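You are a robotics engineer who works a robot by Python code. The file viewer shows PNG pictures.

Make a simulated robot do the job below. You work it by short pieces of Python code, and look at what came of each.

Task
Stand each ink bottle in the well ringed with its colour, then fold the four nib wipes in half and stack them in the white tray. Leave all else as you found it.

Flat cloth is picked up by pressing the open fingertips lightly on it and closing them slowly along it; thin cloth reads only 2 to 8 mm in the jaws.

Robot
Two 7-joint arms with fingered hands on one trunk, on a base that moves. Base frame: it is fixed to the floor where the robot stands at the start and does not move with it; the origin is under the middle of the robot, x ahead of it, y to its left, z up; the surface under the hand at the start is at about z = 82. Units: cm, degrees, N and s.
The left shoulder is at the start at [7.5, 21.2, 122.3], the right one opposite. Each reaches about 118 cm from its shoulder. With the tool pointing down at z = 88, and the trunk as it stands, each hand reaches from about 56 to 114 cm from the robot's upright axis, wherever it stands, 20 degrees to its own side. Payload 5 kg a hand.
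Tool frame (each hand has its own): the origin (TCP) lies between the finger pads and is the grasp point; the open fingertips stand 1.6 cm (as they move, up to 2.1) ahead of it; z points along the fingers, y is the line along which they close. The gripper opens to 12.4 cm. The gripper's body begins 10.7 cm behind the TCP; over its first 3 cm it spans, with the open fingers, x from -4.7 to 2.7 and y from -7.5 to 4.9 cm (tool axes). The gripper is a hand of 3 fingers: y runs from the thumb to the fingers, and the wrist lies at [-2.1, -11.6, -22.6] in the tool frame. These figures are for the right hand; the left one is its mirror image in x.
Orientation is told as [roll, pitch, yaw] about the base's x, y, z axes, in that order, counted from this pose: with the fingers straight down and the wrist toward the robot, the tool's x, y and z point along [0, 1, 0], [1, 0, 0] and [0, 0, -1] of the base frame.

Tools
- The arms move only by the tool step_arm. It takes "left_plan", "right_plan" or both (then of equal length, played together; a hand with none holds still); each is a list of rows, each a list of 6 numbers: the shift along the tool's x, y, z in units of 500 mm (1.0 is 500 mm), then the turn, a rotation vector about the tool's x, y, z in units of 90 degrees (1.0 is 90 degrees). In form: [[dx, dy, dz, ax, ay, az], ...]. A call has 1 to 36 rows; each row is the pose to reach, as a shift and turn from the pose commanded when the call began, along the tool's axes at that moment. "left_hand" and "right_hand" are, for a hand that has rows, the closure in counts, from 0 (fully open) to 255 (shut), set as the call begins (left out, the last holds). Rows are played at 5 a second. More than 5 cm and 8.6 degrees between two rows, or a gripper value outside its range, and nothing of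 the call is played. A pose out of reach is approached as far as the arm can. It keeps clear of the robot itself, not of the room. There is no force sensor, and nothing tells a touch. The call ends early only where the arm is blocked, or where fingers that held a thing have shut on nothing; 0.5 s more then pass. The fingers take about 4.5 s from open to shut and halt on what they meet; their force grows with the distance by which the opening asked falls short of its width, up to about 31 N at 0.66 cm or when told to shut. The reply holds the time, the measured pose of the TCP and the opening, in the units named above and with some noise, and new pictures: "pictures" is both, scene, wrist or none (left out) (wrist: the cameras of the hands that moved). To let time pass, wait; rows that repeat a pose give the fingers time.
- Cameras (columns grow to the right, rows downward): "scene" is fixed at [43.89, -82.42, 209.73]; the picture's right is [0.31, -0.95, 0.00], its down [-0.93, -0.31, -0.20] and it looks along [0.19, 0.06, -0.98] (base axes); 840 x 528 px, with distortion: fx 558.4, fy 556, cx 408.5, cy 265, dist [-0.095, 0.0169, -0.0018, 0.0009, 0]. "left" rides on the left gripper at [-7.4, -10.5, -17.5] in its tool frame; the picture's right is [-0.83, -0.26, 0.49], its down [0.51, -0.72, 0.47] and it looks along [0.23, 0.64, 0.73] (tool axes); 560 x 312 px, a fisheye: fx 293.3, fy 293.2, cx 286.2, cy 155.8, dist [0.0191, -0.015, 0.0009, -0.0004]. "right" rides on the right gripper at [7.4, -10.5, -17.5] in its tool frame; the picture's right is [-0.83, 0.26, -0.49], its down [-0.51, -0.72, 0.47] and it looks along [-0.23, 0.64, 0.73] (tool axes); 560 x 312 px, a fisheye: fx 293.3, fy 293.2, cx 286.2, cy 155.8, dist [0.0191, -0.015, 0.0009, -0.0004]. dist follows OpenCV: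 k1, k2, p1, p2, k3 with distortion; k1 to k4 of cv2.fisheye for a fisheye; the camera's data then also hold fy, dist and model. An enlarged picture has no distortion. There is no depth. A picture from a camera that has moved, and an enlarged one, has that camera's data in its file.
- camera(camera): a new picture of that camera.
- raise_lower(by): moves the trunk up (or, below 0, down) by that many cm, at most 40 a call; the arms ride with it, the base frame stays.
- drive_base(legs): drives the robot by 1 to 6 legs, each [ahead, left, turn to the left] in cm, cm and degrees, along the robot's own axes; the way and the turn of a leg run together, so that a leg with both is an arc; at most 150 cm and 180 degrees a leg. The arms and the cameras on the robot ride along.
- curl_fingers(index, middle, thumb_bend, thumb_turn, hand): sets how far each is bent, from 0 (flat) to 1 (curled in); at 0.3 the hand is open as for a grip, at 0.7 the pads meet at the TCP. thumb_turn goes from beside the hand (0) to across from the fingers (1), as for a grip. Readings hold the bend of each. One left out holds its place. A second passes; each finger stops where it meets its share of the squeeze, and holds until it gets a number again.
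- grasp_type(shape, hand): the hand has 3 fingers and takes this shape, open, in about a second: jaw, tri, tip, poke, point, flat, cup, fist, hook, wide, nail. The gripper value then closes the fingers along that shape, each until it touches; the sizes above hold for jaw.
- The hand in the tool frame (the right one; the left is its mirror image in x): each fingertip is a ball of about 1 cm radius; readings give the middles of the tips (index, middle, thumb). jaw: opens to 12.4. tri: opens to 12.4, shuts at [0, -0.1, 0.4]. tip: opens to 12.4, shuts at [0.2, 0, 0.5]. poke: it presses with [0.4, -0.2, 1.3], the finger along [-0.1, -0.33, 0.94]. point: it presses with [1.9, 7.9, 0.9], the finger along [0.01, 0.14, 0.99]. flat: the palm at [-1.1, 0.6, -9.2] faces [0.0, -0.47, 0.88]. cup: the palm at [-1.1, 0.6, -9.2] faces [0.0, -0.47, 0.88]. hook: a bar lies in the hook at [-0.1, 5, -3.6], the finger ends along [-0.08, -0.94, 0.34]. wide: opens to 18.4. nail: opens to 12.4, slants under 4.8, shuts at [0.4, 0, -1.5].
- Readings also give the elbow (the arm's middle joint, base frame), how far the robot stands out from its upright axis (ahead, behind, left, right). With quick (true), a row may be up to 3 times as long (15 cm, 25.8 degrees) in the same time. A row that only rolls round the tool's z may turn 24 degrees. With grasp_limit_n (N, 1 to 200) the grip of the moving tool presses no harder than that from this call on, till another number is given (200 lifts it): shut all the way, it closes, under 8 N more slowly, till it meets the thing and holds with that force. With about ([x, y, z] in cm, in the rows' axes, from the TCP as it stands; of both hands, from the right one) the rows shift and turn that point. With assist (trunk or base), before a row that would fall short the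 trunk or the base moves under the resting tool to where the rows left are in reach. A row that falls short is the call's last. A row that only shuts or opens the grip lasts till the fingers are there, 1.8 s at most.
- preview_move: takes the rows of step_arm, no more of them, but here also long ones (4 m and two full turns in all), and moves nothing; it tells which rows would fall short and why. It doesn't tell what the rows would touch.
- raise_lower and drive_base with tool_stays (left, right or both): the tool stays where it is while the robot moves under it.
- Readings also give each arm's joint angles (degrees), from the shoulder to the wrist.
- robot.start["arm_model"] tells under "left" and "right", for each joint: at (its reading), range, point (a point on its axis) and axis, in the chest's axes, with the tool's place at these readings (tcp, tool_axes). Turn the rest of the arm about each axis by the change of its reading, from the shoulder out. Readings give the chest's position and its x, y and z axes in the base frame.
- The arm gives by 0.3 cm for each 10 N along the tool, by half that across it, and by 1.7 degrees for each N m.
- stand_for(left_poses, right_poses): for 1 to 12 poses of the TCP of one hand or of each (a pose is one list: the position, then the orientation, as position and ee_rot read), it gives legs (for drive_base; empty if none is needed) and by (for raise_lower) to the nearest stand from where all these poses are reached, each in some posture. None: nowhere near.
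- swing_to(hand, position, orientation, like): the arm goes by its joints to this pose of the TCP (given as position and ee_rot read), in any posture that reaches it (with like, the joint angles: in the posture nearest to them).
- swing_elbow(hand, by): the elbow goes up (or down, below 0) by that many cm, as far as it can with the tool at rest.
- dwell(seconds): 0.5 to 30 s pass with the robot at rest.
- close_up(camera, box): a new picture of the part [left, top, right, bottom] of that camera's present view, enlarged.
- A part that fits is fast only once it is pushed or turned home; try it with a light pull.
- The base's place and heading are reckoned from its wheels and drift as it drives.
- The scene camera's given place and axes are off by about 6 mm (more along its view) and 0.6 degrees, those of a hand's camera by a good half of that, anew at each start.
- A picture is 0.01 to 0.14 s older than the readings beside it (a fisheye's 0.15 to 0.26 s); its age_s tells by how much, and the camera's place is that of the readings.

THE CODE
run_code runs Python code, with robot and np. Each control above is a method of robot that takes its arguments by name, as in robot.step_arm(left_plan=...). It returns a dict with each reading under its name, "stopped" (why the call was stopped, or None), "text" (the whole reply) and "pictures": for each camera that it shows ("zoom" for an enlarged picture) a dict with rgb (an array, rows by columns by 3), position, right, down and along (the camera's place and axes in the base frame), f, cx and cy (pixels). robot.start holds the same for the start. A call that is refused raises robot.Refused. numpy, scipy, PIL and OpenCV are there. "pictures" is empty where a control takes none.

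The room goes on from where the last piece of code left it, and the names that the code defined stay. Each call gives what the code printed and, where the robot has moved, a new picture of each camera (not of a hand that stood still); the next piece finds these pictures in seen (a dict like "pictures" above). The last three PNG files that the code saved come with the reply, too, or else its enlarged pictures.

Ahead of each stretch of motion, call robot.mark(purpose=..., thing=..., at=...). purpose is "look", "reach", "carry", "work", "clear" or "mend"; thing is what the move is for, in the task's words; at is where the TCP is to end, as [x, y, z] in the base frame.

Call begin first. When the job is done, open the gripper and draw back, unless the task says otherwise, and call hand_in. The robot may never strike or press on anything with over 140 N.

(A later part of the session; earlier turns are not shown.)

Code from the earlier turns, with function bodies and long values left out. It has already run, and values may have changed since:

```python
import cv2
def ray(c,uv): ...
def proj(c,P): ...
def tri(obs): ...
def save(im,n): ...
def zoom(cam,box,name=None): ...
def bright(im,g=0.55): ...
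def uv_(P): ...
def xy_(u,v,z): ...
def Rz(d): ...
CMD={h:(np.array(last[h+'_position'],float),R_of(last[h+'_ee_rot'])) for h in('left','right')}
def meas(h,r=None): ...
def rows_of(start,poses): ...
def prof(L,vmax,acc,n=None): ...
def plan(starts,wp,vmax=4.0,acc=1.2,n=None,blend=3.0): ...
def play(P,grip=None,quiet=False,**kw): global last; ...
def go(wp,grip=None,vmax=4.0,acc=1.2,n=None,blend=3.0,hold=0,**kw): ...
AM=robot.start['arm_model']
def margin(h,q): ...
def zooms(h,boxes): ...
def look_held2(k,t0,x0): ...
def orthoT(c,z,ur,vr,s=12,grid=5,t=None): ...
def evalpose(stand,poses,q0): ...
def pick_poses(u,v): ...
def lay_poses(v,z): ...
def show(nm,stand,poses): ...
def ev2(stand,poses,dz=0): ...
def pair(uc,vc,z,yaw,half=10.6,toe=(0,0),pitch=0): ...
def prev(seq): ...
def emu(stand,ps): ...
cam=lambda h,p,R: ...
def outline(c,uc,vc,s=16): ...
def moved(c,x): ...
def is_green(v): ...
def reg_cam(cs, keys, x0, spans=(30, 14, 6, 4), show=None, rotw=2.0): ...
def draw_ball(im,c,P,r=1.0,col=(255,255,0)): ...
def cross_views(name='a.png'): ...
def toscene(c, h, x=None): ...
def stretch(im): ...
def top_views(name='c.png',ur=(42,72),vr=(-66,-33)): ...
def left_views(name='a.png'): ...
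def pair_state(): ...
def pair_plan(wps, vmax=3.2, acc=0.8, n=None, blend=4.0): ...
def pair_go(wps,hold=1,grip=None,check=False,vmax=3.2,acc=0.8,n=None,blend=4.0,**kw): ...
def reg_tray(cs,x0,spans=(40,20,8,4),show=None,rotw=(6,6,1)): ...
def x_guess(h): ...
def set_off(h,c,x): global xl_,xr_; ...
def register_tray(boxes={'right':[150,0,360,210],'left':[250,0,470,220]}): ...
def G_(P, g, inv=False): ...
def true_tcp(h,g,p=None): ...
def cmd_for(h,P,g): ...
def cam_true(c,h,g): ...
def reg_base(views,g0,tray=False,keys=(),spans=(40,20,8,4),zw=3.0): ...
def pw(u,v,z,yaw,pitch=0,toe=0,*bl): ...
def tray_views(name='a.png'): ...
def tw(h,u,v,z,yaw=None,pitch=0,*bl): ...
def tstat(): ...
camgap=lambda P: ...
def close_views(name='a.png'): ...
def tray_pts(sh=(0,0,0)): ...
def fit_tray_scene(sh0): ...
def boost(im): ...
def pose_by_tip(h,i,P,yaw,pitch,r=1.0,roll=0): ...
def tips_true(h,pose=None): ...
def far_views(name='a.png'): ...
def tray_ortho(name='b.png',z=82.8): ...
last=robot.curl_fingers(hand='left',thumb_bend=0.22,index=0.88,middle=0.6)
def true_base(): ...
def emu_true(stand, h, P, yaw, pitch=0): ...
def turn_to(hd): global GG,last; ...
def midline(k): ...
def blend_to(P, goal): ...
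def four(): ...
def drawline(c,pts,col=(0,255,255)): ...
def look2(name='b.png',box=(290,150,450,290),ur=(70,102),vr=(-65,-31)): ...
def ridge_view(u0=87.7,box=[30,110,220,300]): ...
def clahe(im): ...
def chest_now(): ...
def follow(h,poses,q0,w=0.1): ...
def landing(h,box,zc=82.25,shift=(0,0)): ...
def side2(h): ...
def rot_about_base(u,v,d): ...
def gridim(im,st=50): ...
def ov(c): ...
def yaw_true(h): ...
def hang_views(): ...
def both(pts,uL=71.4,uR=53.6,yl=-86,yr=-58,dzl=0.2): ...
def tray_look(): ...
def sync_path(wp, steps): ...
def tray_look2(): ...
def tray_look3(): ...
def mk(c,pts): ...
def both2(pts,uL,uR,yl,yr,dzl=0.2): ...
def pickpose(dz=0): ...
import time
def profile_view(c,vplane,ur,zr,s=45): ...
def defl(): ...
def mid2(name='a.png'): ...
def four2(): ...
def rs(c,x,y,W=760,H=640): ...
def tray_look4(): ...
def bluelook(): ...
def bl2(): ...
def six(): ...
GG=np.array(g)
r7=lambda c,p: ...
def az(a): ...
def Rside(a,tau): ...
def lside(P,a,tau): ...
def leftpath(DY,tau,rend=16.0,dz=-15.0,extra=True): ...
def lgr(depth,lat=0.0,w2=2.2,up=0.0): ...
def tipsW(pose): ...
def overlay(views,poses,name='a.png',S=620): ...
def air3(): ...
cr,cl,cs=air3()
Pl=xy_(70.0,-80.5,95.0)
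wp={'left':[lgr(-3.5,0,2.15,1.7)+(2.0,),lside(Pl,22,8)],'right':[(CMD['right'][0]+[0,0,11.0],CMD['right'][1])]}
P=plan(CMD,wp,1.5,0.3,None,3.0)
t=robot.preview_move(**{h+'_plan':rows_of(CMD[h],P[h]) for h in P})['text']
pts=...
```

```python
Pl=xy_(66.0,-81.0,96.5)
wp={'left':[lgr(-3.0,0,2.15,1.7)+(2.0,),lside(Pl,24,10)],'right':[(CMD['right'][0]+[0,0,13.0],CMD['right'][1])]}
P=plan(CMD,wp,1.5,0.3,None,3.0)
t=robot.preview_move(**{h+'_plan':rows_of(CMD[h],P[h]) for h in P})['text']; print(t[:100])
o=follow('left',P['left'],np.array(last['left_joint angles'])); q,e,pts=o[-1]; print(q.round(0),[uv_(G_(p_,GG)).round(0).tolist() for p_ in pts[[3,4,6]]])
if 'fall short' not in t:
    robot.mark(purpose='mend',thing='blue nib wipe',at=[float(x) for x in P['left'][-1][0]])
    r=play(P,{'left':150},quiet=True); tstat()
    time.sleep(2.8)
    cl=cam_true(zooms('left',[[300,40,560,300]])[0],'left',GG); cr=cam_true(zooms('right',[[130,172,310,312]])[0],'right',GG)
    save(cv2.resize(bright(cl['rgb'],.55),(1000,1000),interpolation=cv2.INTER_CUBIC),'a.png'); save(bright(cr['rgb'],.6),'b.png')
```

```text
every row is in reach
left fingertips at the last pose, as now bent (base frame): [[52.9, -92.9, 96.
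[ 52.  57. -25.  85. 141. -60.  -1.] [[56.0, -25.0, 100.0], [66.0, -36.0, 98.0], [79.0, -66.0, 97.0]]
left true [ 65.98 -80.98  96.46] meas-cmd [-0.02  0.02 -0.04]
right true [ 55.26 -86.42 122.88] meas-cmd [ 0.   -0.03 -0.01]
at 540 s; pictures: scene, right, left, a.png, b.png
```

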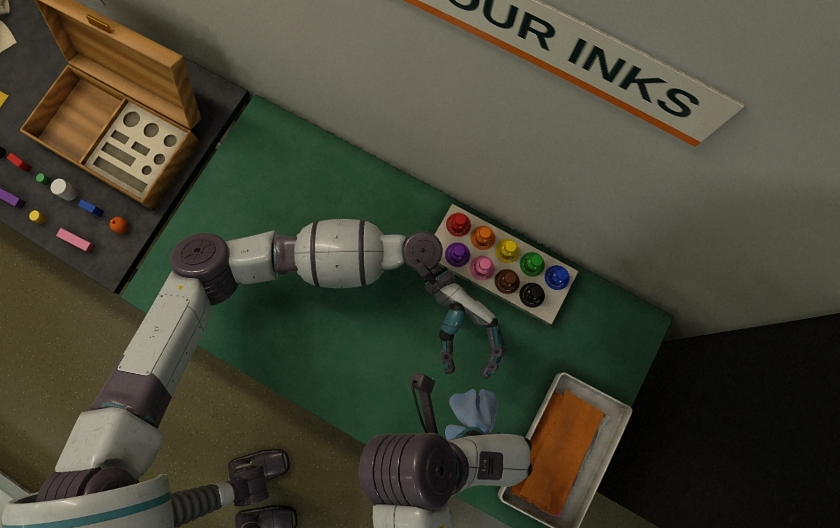

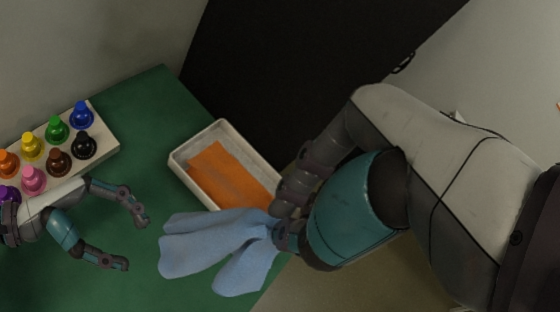

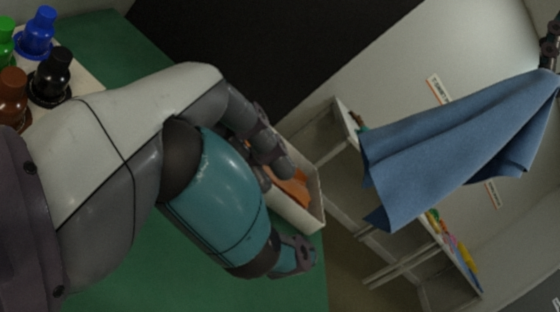

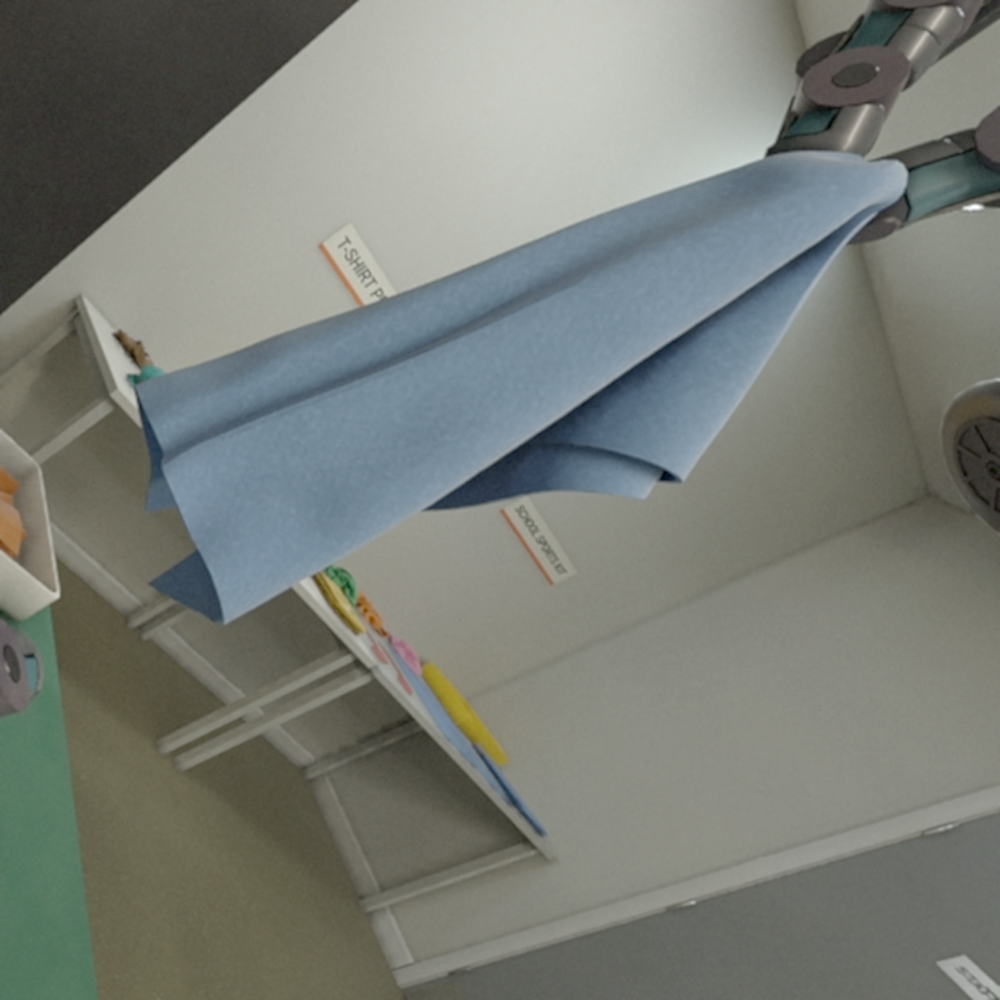

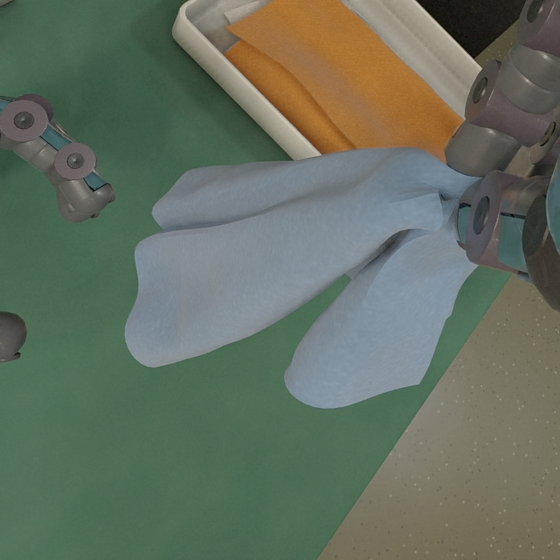

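```python
cs=zoom('scene',[435,370,515,450]); save(bright(cs['rgb'],.6),'c.png')
r1=lambda c,p:rs(c,p[0],p[1],1000,1000)
C_=np.array(cl['position']); print(uv_(C_))
for k,p in {'K':(149,583),'K2':(146,511),'N':(224,622),'B':(164,461),'F':(135,381),'NR':(646,498),'flapcrest':(684,482)}.items():
    d=ray(cl,r1(cl,p))[0]; d=d/np.linalg.norm(d)
    print(k,[ (uv_(C_+d*t).round(1).tolist(),round(float(np.linalg.norm(C_+d*t-true_tcp('right',GG)+[0,0,.7])),1)) for t in (19,21,23,25,27,29)])
for k,(a,b) in {'N':((150,366),(224,622)),'B':((137,245),(164,461)),'F':((187,170),(135,381))}.items():
    X,e=tri([(cr,a),(cl,r1(cl,b))]); print(k,uv_(X).round(1),e)
zc=cam_true(zooms('left',[[345,130,435,240]])[0],'left',GG); save(cv2.resize(clahe(bright(zc['rgb'],.55)),(900,900),interpolation=cv2.INTER_CUBIC),'a.png')
```

```text
[ 75.76 -64.82 106.3 ]
K [([63.4, -78.3, 101.0], 24.1), ([62.1, -79.7, 100.5], 23.7), ([60.8, -81.1, 99.9], 23.6), ([59.5, -82.5, 99.4], 23.5), ([58.2, -83.9, 98.8], 23.7), ([56.9, -85.4, 98.3], 24.0)]
K2 [([64.5, -79.5, 102.0], 23.2), ([63.3, -81.1, 101.6], 22.8), ([62.1, -82.6, 101.1], 22.5), ([61.0, -84.2, 100.7], 22.4), ([59.8, -85.7, 100.2], 22.4), ([58.6, -87.3, 99.8], 22.7)]
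N [([62.0, -77.2, 102.1], 23.1), ([60.6, -78.5, 101.6], 22.6), ([59.1, -79.8, 101.2], 22.3), ([57.7, -81.1, 100.7], 22.2), ([56.2, -82.4, 100.3], 22.3), ([54.8, -83.8, 99.9], 22.5)]
B [([65.1, -80.2, 103.2], 22.3), ([63.9, -81.8, 102.9], 21.7), ([62.8, -83.5, 102.5], 21.3), ([61.7, -85.1, 102.2], 21.0), ([60.6, -86.7, 101.9], 21.0), ([59.4, -88.3, 101.5], 21.1)]
F [([66.9, -81.5, 103.9], 22.3), ([66.0, -83.2, 103.6], 21.7), ([65.0, -85.0, 103.3], 21.3), ([64.1, -86.7, 103.1], 21.1), ([63.2, -88.5, 102.8], 21.0), ([62.3, -90.2, 102.6], 21.2)]
NR [([60.9, -75.9, 110.6], 16.7), ([59.3, -77.0, 111.1], 15.1), ([57.8, -78.2, 111.5], 13.7), ([56.2, -79.3, 112.0], 12.5), ([54.6, -80.5, 112.4], 11.4), ([53.1, -81.7, 112.9], 10.7)]
flapcrest [([61.0, -75.7, 111.2], 16.4), ([59.4, -76.9, 111.7], 14.8), ([57.9, -78.0, 112.2], 13.3), ([56.3, -79.2, 112.8], 11.9), ([54.8, -80.3, 113.3], 10.8), ([53.2, -81.5, 113.8], 10.0)]
N [ 58.1 -80.8 100.9] [0.03, 0.03]
B [ 62.6 -83.5 102.5] [0.13, 0.13]
F [ 63.8 -87.2 103. ] [0.08, 0.08]
at 540 s; pictures: c.png, a.png
```

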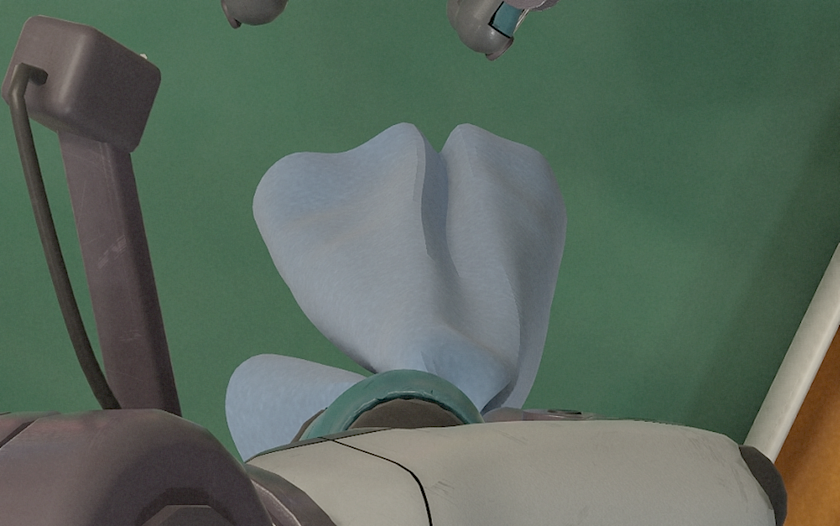

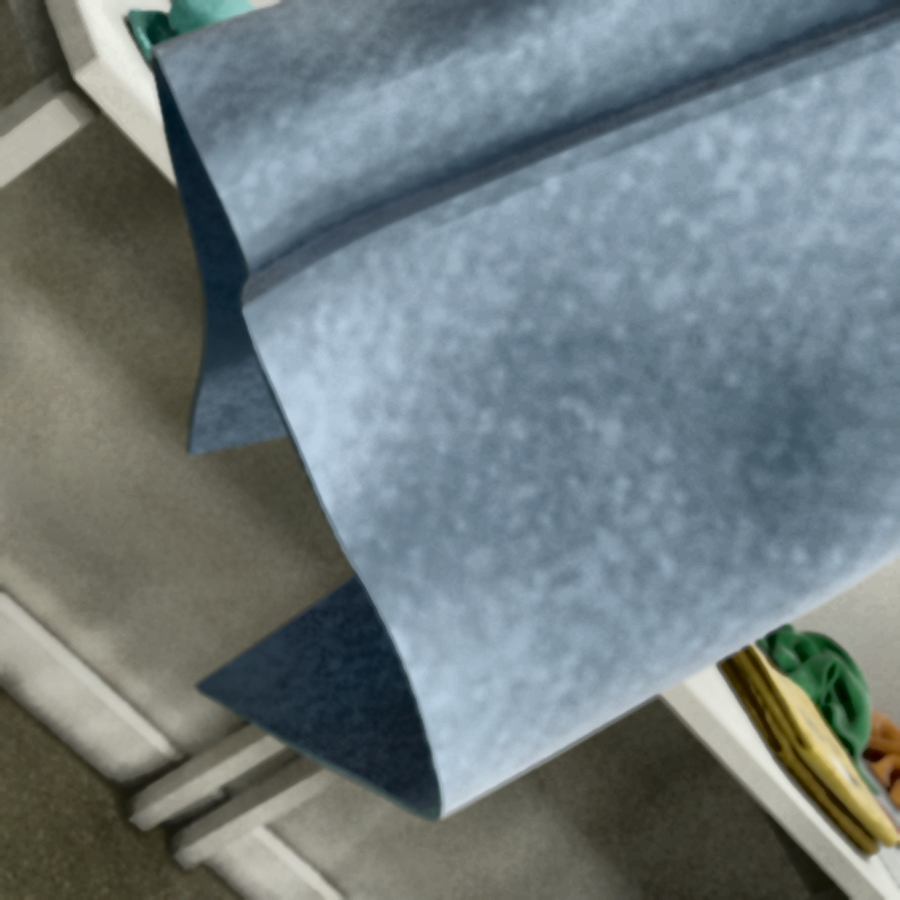

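```python
print(AM['left']['range'],AM['right']['range']); print(last["right joints allow a turn about the tool's z of"],last['left_joint angles'],last['right_joint angles'],last['trunk travel left (down, up)'])
ch=(np.array(last['chest position']),np.array(last['chest axes']).T)
for dz in (6,10):
    t=robot.preview_move(right_plan=rows_of(CMD['right'],[(CMD['right'][0]+[0,0,dz*k/4],CMD['right'][1]) for k in range(1,5)]))['text']; print(dz,t[:150].split('\n')[0])
for dz in (7,):
  for a,Pk in ((18,(57.8,-89,100.6)),(35,(57.8,-89,100.6)),(50,(57,-85,99.7)),(62,(57,-85,99.7))):
    for tau in (-10,-22,-35):
        Pw=xy_(Pk[0],Pk[1],Pk[2]+dz); tgt=lside(Pw,a,tau)
        pre=(tgt[0]-tgt[1][:,2]*7,tgt[1])
        P=plan(CMD,{'left':[pre,tgt]},2.0,0.5,None,1.0)
        o=follow('left',P['left'],np.array(last['left_joint angles'])); q,e,pts=o[-1]
        t=robot.preview_move(left_plan=rows_of(CMD['left'],P['left']))['text']
        print(a,tau,q.round(0),round(e,1),round(margin('left',q)),[uv_(G_(p_,GG)).round(0).tolist() for p_ in pts[[3,4,6]]],t[:60].split('\n')[0])
```

```text
[[-66.0, 170.0], [-23.0, 147.0], [-147.0, 147.0], [2.0, 144.0], [-164.0, 164.0], [-115.0, 115.0], [-172.0, 172.0]] [[-66.0, 170.0], [-23.0, 147.0], [-147.0, 147.0], [2.0, 144.0], [-164.0, 164.0], [-115.0, 115.0], [-172.0, 172.0]]
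[90.0, -200.0] [52.3, 57.0, -24.6, 84.6, 140.5, -60.1, -0.7] [141.9, 4.3, -89.6, 91.3, 77.5, -101.3, 102.2] [-42.3, 14.0]
6 every row is in reach
10 every row is in reach
18 -10 [ 58.  49. -26.  91. 148. -55.  12.] 0.0 16 [[56.0, -32.0, 96.0], [64.0, -44.0, 96.0], [72.0, -76.0, 102.0]] every row is in reach
18 -22 [ 53.  45. -23.  90. 155. -55.  12.] 0.0 9 [[54.0, -32.0, 93.0], [62.0, -44.0, 93.0], [70.0, -76.0, 99.0]] every row is in reach
18 -35 [ 49.  40. -21.  90. 162. -53.  12.] 0.0 2 [[51.0, -33.0, 89.0], [59.0, -45.0, 89.0], [68.0, -77.0, 95.0]] every row is in reach
35 -10 [ 48.  53. -22. 103. 147. -32.  11.] 0.0 17 [[54.0, -26.0, 96.0], [61.0, -39.0, 97.0], [67.0, -72.0, 102.0]] every row is in reach
35 -22 [ 44.  46. -18. 102. 155. -34.   7.] 0.0 9 [[51.0, -27.0, 91.0], [58.0, -40.0, 92.0], [66.0, -73.0, 99.0]] every row is in reach
35 -35 [ 41.  38. -14. 100. 162. -36.   3.] 0.0 2 [[47.0, -30.0, 87.0], [54.0, -42.0, 87.0], [64.0, -75.0, 95.0]] every row is in reach
50 -10 [ 32.  57. -14. 116. 151. -13.   4.] 0.0 13 [[51.0, -18.0, 97.0], [57.0, -32.0, 97.0], [62.0, -66.0, 101.0]] every row is in reach
50 -22 [ 30.  46.  -9. 114. 157. -18.  -2.] 0.0 7 [[46.0, -21.0, 89.0], [53.0, -34.0, 90.0], [61.0, -68.0, 98.0]] every row is in reach
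50 -35 [ 29.  34.  -5. 111. 162. -23.  -6.] 0.0 2 [[40.0, -25.0, 83.0], [48.0, -38.0, 84.0], [59.0, -69.0, 94.0]] every row is in reach
62 -10 [ 28.  57. -13. 123. 151.   4.  -0.] 0.0 13 [[50.0, -17.0, 96.0], [54.0, -31.0, 96.0], [58.0, -66.0, 101.0]] every row is in reach
62 -22 [ 26.  41.  -6. 119. 154.  -4.  -7.] 0.0 10 [[42.0, -21.0, 87.0], [48.0, -34.0, 88.0], [57.0, -67.0, 98.0]] every row is in reach
62 -35 [ 25.  27.  -2. 116. 159. -13. -13.] 0.0 5 [[35.0, -27.0, 80.0], [42.0, -39.0, 82.0], [56.0, -69.0, 94.0]] every row is in reach
at 540 s; pictures: scene
```

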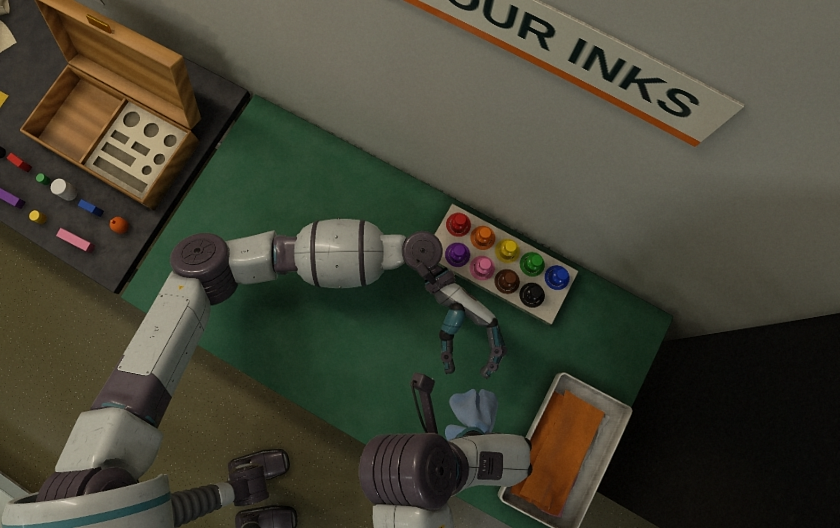

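```python
clA=cl; zcA=zc; APA=true_tcp('right',GG).copy()
AZ,TAU=20.0,-14.0
K2=xy_(57.3,-89.0,99.3+10)
def kgr(Kc,back,up=2.1,fw=-0.5,lat=0.0):
    R=Rz(GG[2])@Rside(AZ,TAU); return lside(Kc+np.array([0,0,up])-az(AZ)*fw+R[:,1]*lat-R[:,2]*(back+0.5),AZ,TAU)
pre=kgr(K2,9.0); pre=(pre[0]-[0,0,1.0],pre[1])
wp={'left':[pre],'right':[(CMD['right'][0]+[0,0,10.0],CMD['right'][1])]}
P=plan(CMD,wp,1.3,0.3,None,3.0)
t=robot.preview_move(**{h+'_plan':rows_of(CMD[h],P[h]) for h in P})['text']; print(t[:100])
o=follow('left',P['left'],np.array(last['left_joint angles']))
for (q,e,pts),(p,R) in list(zip(o,P['left']))[::4]+[(o[-1],P['left'][-1])]: print(q.round(0),[uv_(G_(p_,GG)).round(0).tolist() for p_ in pts[[3,4,6]]],uv_(true_tcp('left',GG,p)).round(1))
if 'fall short' not in t:
    robot.mark(purpose='reach',thing='blue nib wipe',at=[float(x) for x in P['left'][-1][0]])
    r=play(P,{'left':205},quiet=True); tstat(); print(uv_(G_(np.array(last['left_elbow']),GG)),last['left_joint angles'],last['right_joint angles'])
    time.sleep(2.8)
    cl=cam_true(zooms('left',[[260,110,420,270]])[0],'left',GG)
    save(cv2.resize(clahe(bright(cl['rgb'],.55)),(1000,1000),interpolation=cv2.INTER_CUBIC),'a.png')
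```

```text
every row is in reach
left fingertips at the last pose, as now bent (base frame): [[53.0, -98.9, 108
[ 52.  57. -25.  85. 141. -60.  -1.] [[56.0, -25.0, 100.0], [66.0, -36.0, 98.0], [79.0, -66.0, 97.0]] [ 66.  -81.   96.6]
[ 54.  56. -24.  84. 143. -61.   1.] [[57.0, -26.0, 99.0], [67.0, -37.0, 98.0], [79.0, -67.0, 98.0]] [ 66.1 -81.9  98.7]
[ 56.  53. -24.  82. 146. -63.   5.] [[57.0, -28.0, 98.0], [67.0, -39.0, 97.0], [80.0, -69.0, 99.0]] [ 66.2 -83.2 101.9]
[ 57.  51. -23.  81. 149. -63.   8.] [[57.0, -30.0, 98.0], [67.0, -41.0, 97.0], [80.0, -71.0, 100.0]] [ 66.3 -84.5 105.1]
[ 59.  49. -23.  81. 152. -63.  11.] [[57.0, -32.0, 97.0], [67.0, -42.0, 97.0], [80.0, -72.0, 101.0]] [ 66.4 -85.5 107.7]
[ 59.  49. -23.  81. 152. -63.  11.] [[57.0, -32.0, 97.0], [67.0, -42.0, 97.0], [79.0, -72.0, 101.0]] [ 66.4 -85.7 108.1]
left true [ 66.49 -85.68 108.11] meas-cmd [ 0.06 -0.02  0.01]
right true [ 55.26 -86.47 132.86] meas-cmd [-0.01 -0.08 -0.03]
[ 54.59 -33.8   93.57] [56.3, 43.6, -13.5, 80.7, 142.6, -66.7, 17.1] [148.1, 3.0, -85.9, 83.7, 81.8, -104.5, 95.3]
at 544 s; pictures: scene, right, left, a.png
```

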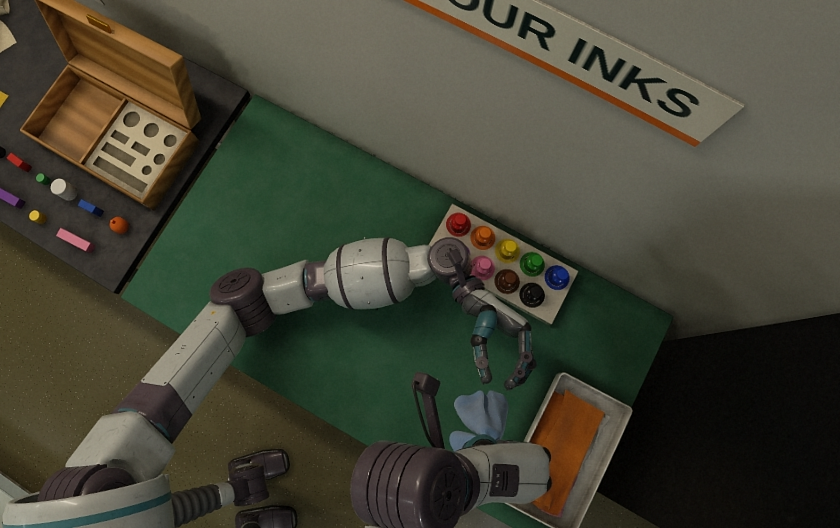

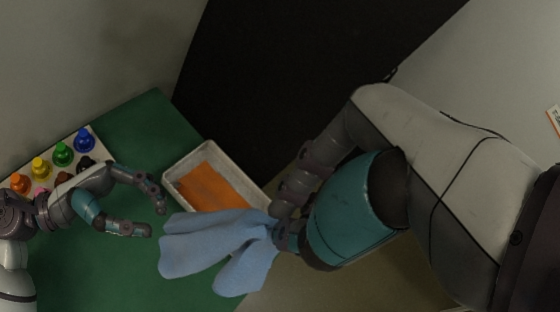

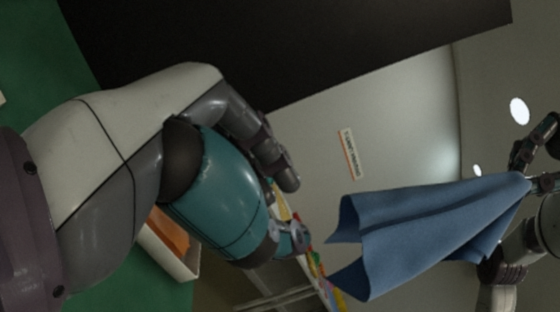

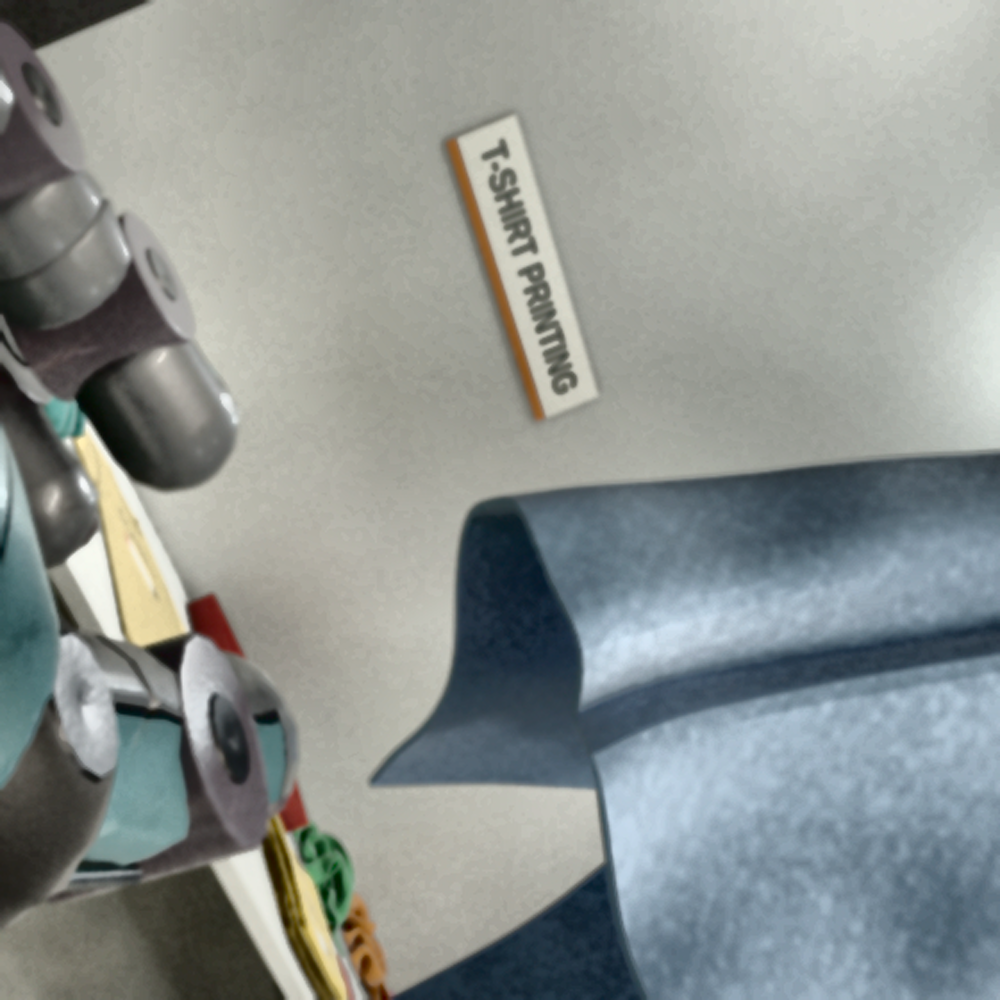

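```python
zcB=cam_true(zooms('left',[[305,185,415,312]])[0],'left',GG)
def shifted(c,d): c=dict(c); c['position']=np.array(c['position'])+d; return c
dA=true_tcp('right',GG)-APA; zA=shifted(zcA,dA)
r9=lambda c,p:rs(c,p[0],p[1],900,900)
X,e=tri([(zA,r9(zA,(189,453))),(cl,r1(cl,(370,785)))]); print('K2',uv_(X).round(2),e); K2m=X
X,e=tri([(zA,r9(zA,(243,305))),(cl,r1(cl,(593,752)))]); print('B',uv_(X).round(2),e)
save(gridim(cv2.resize(clahe(bright(zcB['rgb'],.55)),(900,900),interpolation=cv2.INTER_CUBIC)),'a.png')
print(uv_(zA['position']),uv_(cl['position']))
```

```text
K2 [ 57.44 -88.87 109.33] [0.05, 0.05]
B [ 62.92 -83.23 112.47] [0.05, 0.05]
[ 75.76 -64.87 116.28] [ 79.75 -69.25 110.88]
at 544 s; pictures: a.png
```

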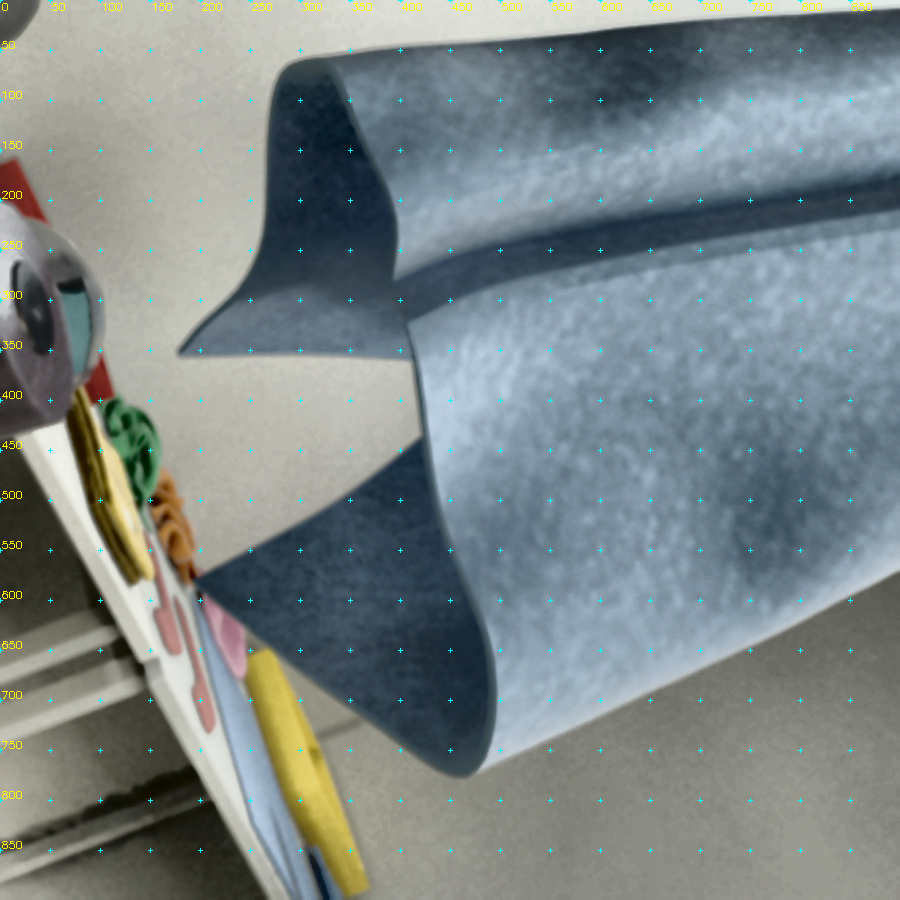

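```python
def densify(p,n=60):
    p=np.array(p,float); s=np.r_[0,np.cumsum(np.linalg.norm(np.diff(p,axis=0),axis=1))]; t=np.linspace(0,s[-1],n); return np.c_[np.interp(t,s,p[:,0]),np.interp(t,s,p[:,1])]
def curve3(cA,pA,cB,pB,fa,fb):
    out=[]
    for b in pB:
        best=min(((tri([(cA,fa(cA,a)),(cB,fb(cB,b))])) for a in densify(pA,150)),key=lambda r:r[1][0])
        out.append(np.r_[uv_(best[0]),best[1][0]])
    return np.array(out).round(2)
print('hem K2',curve3(zA,[(189,453),(196,390),(204,340),(203,290),(192,240),(178,190),(167,130),(158,60)],zcB,[(178,355),(205,322),(245,292),(262,250),(266,200),(270,130),(280,75)],r9,r9))
print('K',curve3(zA,[(198,686),(320,755),(437,818)],zcB,[(197,580),(280,645),(360,705),(440,768)],r9,r9))
print('K near edge',curve3(zA,[(198,686),(356,577)],zcB,[(250,550),(330,503)],r9,r9))
print('K2 far edge',curve3(zA,[(189,453),(285,437),(330,430)],zcB,[(230,355),(290,355)],r9,r9))
```

```text
hem K2 [[ 57.5  -88.87 109.37   0.  ]
 [ 58.41 -88.48 110.02   0.01]
 [ 59.65 -87.62 110.8    0.01]
 [ 60.35 -87.63 111.29   0.  ]
 [ 61.04 -87.87 111.63   0.  ]
 [ 61.93 -88.27 112.08   0.  ]
 [ 62.67 -88.48 112.52   0.  ]]
K [[ 57.55 -84.78 108.51   0.06]
 [ 59.18 -82.41 109.5    0.  ]
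 [ 59.49 -81.13 110.19   0.  ]
 [ 59.2  -80.27 110.8    0.  ]]
K near edge [[ 57.15 -85.26 109.4    0.  ]
 [ 57.1  -85.49 110.72   0.07]]
K2 far edge [[ 56.36 -89.45 110.14   0.  ]
 [ 56.61 -88.72 111.04   0.07]]
at 544 s; pictures: none, as the robot has not moved
```

```python
GP=xy_(57.7,-88.6,111.5); AZ=21.0
def cgr(back,lat=0.35):
    R=Rz(GG[2])@Rside(AZ,TAU); return lside(GP+R[:,1]*lat-R[:,2]*(back+0.4),AZ,TAU)
a=cgr(5.0); a=(a[0]-[0,0,0.5],a[1],2.0)
P=plan(CMD,{'left':[a,cgr(0.0)]},1.0,0.25,None,2.0)
t=robot.preview_move(left_plan=rows_of(CMD['left'],P['left']))['text']; print(t[:100])
if 'fall short' not in t:
    robot.mark(purpose='reach',thing='blue nib wipe',at=[float(x) for x in P['left'][-1][0]])
    r=play(P,quiet=True); tstat(); print(uv_(G_(np.array(last['left_elbow']),GG)),last['left_joint angles'])
    time.sleep(1.5)
    cl=cam_true(zooms('left',[[235,140,375,280]])[0],'left',GG)
    save(cv2.resize(clahe(bright(cl['rgb'],.55)),(900,900),interpolation=cv2.INTER_CUBIC),'a.png')
```

```text
every row is in reach
left fingertips at the last pose, as now bent (base frame): [[44.1, -99.4, 112
left true [ 58.2  -88.84 111.41] meas-cmd [ 0.01 -0.06  0.01]
right true [ 55.25 -86.47 132.9 ] meas-cmd [-0.02 -0.08  0.01]
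[ 53.63 -32.74  92.59] [53.4, 43.5, -15.0, 94.6, 139.3, -54.3, 22.5]
at 547 s; pictures: scene, left, a.png
```

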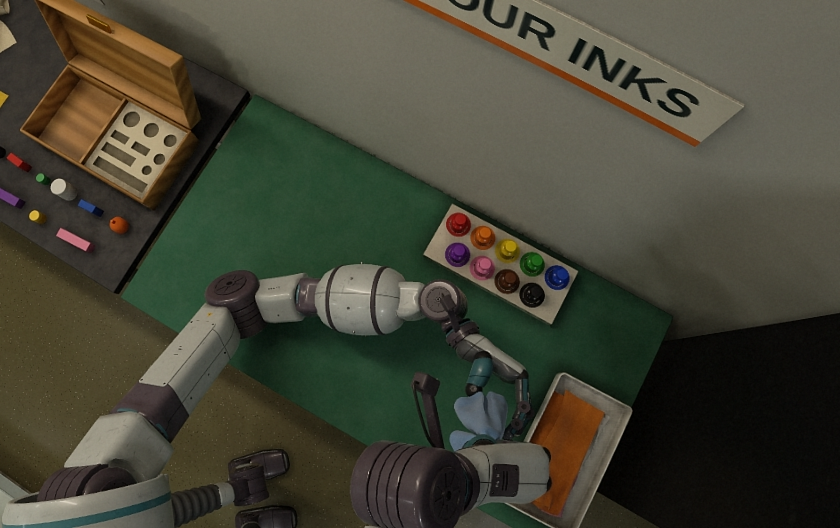

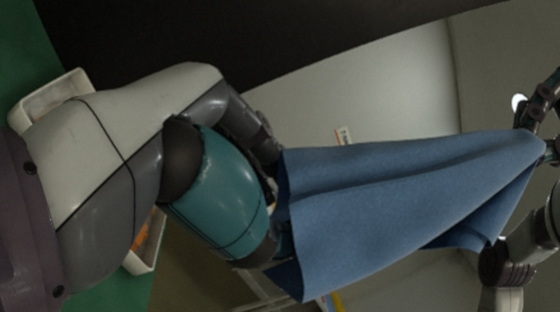

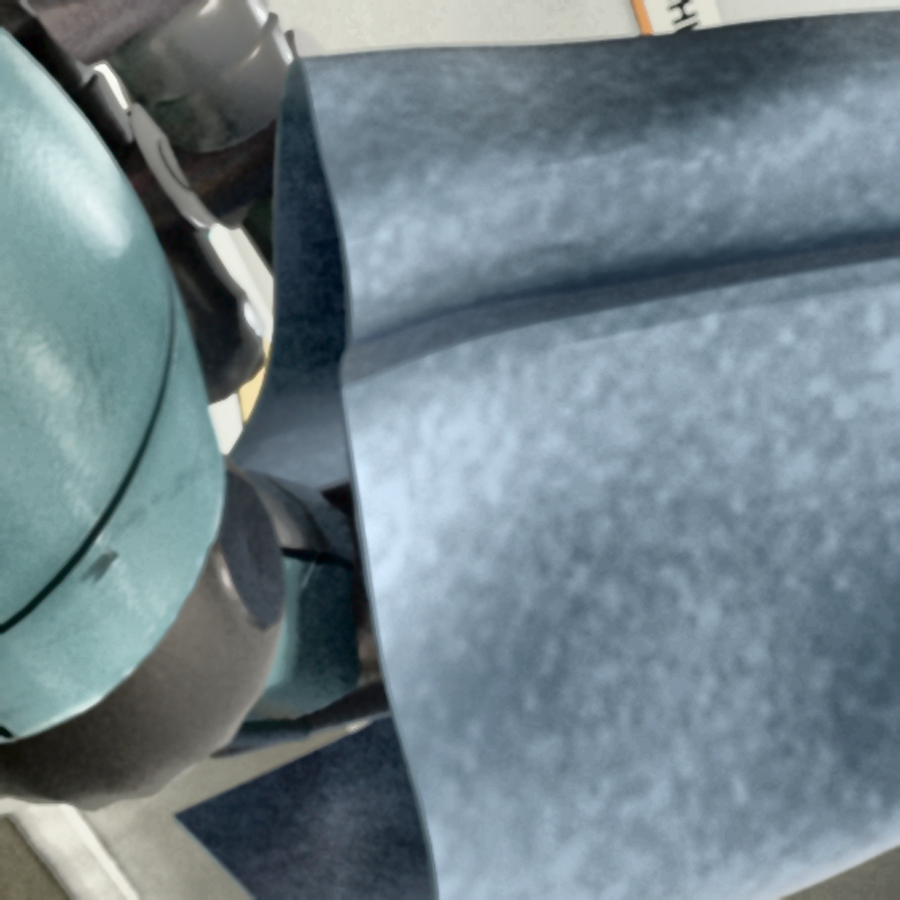

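```python
robot.mark(purpose='work',thing='blue nib wipe',at=[float(x) for x in CMD['left'][0]])
r=go({'left':[CMD['left']]},grip={'left':255},n=1,hold=5,grasp_limit_n=18,quiet=True); defl()
time.sleep(1.0)
cl=cam_true(zooms('left',[[235,140,375,280]])[0],'left',GG)
save(cv2.resize(clahe(bright(cl['rgb'],.55)),(900,900),interpolation=cv2.INTER_CUBIC),'a.png')
```

```text
left rot defl [-0.08  0.2   0.02] pos [-0.02  0.06 -0.03] tips [[-0.88, 0.58, 0.61], [1.52, -0.16, 0.26], [0.01, -0.97, 0.37]]
right rot defl [ 0.2 -0.1 -0.1] pos [-0.03  0.07 -0.  ] tips [[0.82, 0.5, 0.46], [-1.51, -0.13, 0.32], [-0.06, -1.13, 0.35]]
at 551 s; pictures: scene, left, a.png
```

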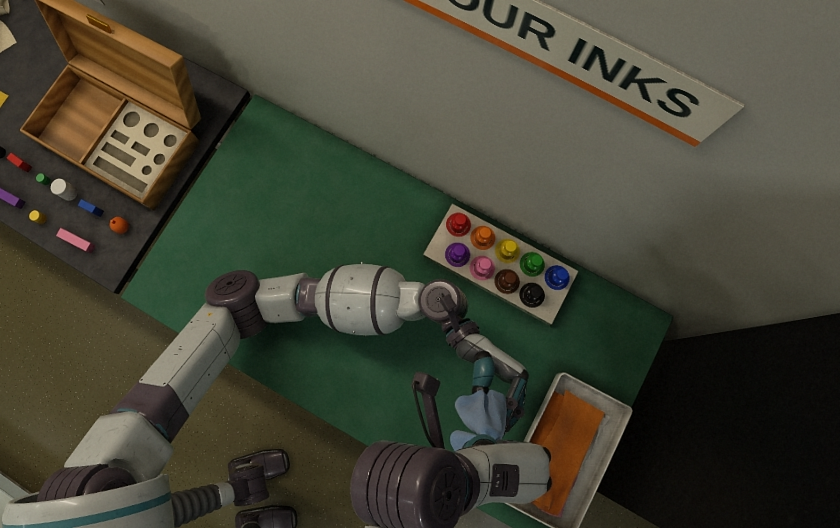

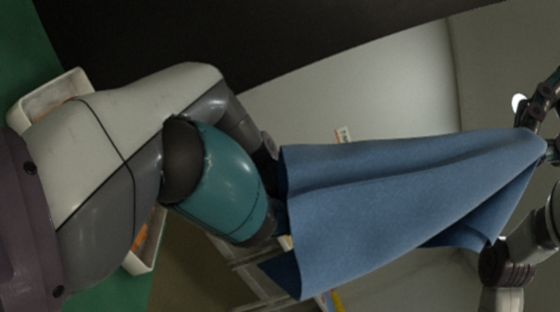

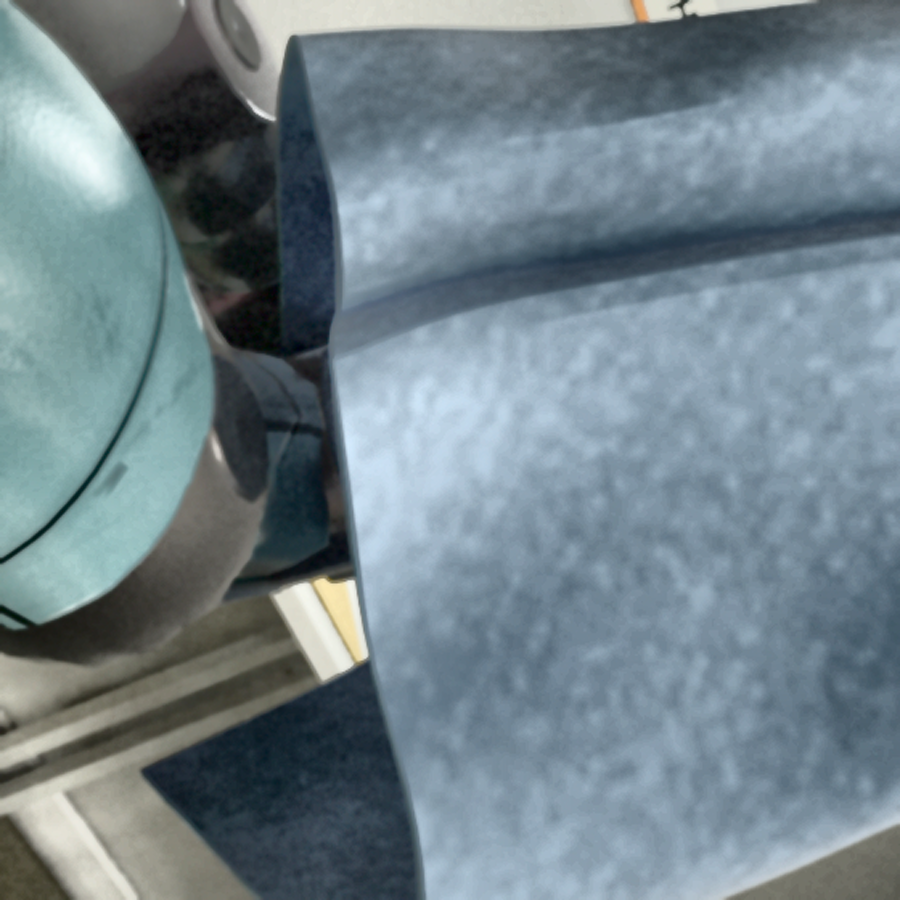

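```python
L0_=uv_(true_tcp('left',GG)); R0_=uv_(true_tcp('right',GG)); L1_=np.array([72.5,-80.5,120.0])
d0=R0_-L0_; print(d0,np.linalg.norm(d0))
e0=d0/np.linalg.norm(d0); e1=np.array([-np.cos(np.radians(18)),-np.sin(np.radians(18)),0])
f=prof(40,1.7,0.3,None); P={'left':[],'right':[]}; om=np.arccos(e0@e1)
offR=CMD['right'][0]-cmd_for('right',xy_(*R0_),GG)
for q in f:
    Lq=L0_+(L1_-L0_)*q; e=(np.sin((1-q)*om)*e0+np.sin(q*om)*e1)/np.sin(om); Rq=Lq+e*(np.linalg.norm(d0)+(20.3-np.linalg.norm(d0))*min(1,q*3))
    P['left'].append(lside(xy_(*Lq),21+(17-21)*q,-14+(90+14)*q)); P['right'].append((cmd_for('right',xy_(*Rq),GG)+offR*(1-q),CMD['right'][1]))
print(len(f),camgap(P)); t=robot.preview_move(**{h+'_plan':rows_of(CMD[h],P[h]) for h in P})['text']; print(t[:200])
for h in P:
    o=follow(h,P[h],np.array(last[h+'_joint angles']))
    for (q,e,pts),(p,R) in list(zip(o,P[h]))[::5]+[(o[-1],P[h][-1])]: print(h,q.round(0),round(margin(h,q)),[uv_(G_(p_,GG)).round(0).tolist() for p_ in pts[[3,6]]],uv_(true_tcp(h,GG,p)).round(1))
```

```text
[-3.    2.36 21.48] 21.816695590695588
30 5.708676173488996
every row is in reach
left fingertips at the last pose, as now bent (base frame): [[58.7, -91.9, 119.1], [60.9, -91.0, 119.4], [59.3, -90.4, 119.3]]
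right fingertips at the last pose, as now bent (bas
left [ 53.  44. -15.  94. 139. -54.  22.] 25 [[54.0, -33.0, 93.0], [71.0, -75.0, 105.0]] [ 58.3 -88.8 111.4]
left [ 59.  49. -18.  93. 133. -59.  23.] 31 [[57.0, -32.0, 97.0], [74.0, -74.0, 110.0]] [ 60.1 -87.8 112.5]
left [ 70.  56. -24.  92. 122. -66.  22.] 42 [[61.0, -31.0, 104.0], [77.0, -72.0, 119.0]] [ 63.  -86.  114.3]
left [ 81.  59. -29.  93. 110. -74.  20.] 41 [[63.0, -32.0, 110.0], [77.0, -72.0, 127.0]] [ 66.  -84.3 116.1]
left [ 91.  60. -34.  95.  96. -82.  17.] 33 [[64.0, -32.0, 114.0], [76.0, -72.0, 133.0]] [ 68.9 -82.6 117.8]
left [ 98.  60. -39.  99.  83. -87.  12.] 28 [[64.0, -33.0, 117.0], [73.0, -72.0, 137.0]] [ 71.7 -81.  119.5]
left [100.  60. -40. 100.  79. -88.  10.] 27 [[64.0, -33.0, 118.0], [72.0, -72.0, 138.0]] [ 72.5 -80.5 120. ]
right [ 148.    3.  -86.   84.   82. -104.   96.] 11 [[11.0, -97.0, 147.0], [50.0, -79.0, 151.0]] [ 55.2 -86.4 132.9]
right [ 148.    5.  -86.   87.   82. -105.   97.] 10 [[10.0, -98.0, 147.0], [49.0, -79.0, 151.0]] [ 53.4 -86.7 132.7]
right [ 147.    8.  -86.   92.   82. -105.   99.] 10 [[9.0, -100.0, 147.0], [47.0, -80.0, 149.0]] [ 51.5 -87.1 131. ]
right [ 146.    9.  -87.   96.   81. -104.  101.] 11 [[8.0, -101.0, 146.0], [46.0, -80.0, 147.0]] [ 50.3 -87.4 128.6]
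right [ 144.    9.  -88.   98.   80. -103.  103.] 12 [[8.0, -102.0, 144.0], [46.0, -80.0, 143.0]] [ 50.6 -87.4 125.1]
right [ 142.    8.  -90.   97.   77. -101.  105.] 14 [[10.0, -102.0, 142.0], [48.0, -80.0, 139.0]] [ 52.4 -87.  121.2]
right [ 141.    7.  -91.   96.   77. -101.  105.] 14 [[11.0, -101.0, 142.0], [48.0, -79.0, 138.0]] [ 53.2 -86.8 120. ]
at 551 s; pictures: scene
```

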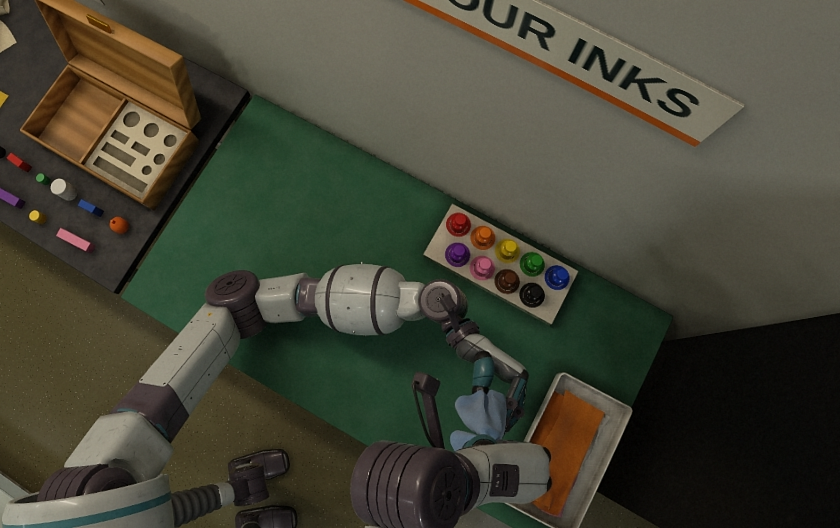

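```python
robot.mark(purpose='mend',thing='blue nib wipe',at=[float(x) for x in P['left'][-1][0]])
r=play(P,quiet=True); tstat(); defl()
time.sleep(2.5)
cr=cam_true(zooms('right',[[0,30,330,312]])[0],'right',GG); cl=cam_true(zooms('left',[[250,30,560,312]])[0],'left',GG)
save(np.hstack([cv2.resize(bright(c['rgb'],.6),(760,700),interpolation=cv2.INTER_CUBIC) for c in (cr,cl)]),'a.png'); four2()
```

```text
left true [ 72.52 -80.55 120.01] meas-cmd [ 0.02 -0.05  0.01]
right true [ 53.24 -86.81 120.  ] meas-cmd [ 0.04 -0.05  0.  ]
left rot defl [ 0.1  -0.1   0.01] pos [ 0.01  0.05 -0.01] tips [[-0.79, 0.47, 0.65], [1.52, -0.16, 0.26], [0.09, -0.9, 0.35]]
right rot defl [ 0.2 -0.1 -0.2] pos [ 0.03  0.05 -0.  ] tips [[0.82, 0.5, 0.46], [-1.51, -0.13, 0.32], [-0.06, -1.13, 0.35]]
at 557 s; pictures: scene, right, left, a.png, b.png
```

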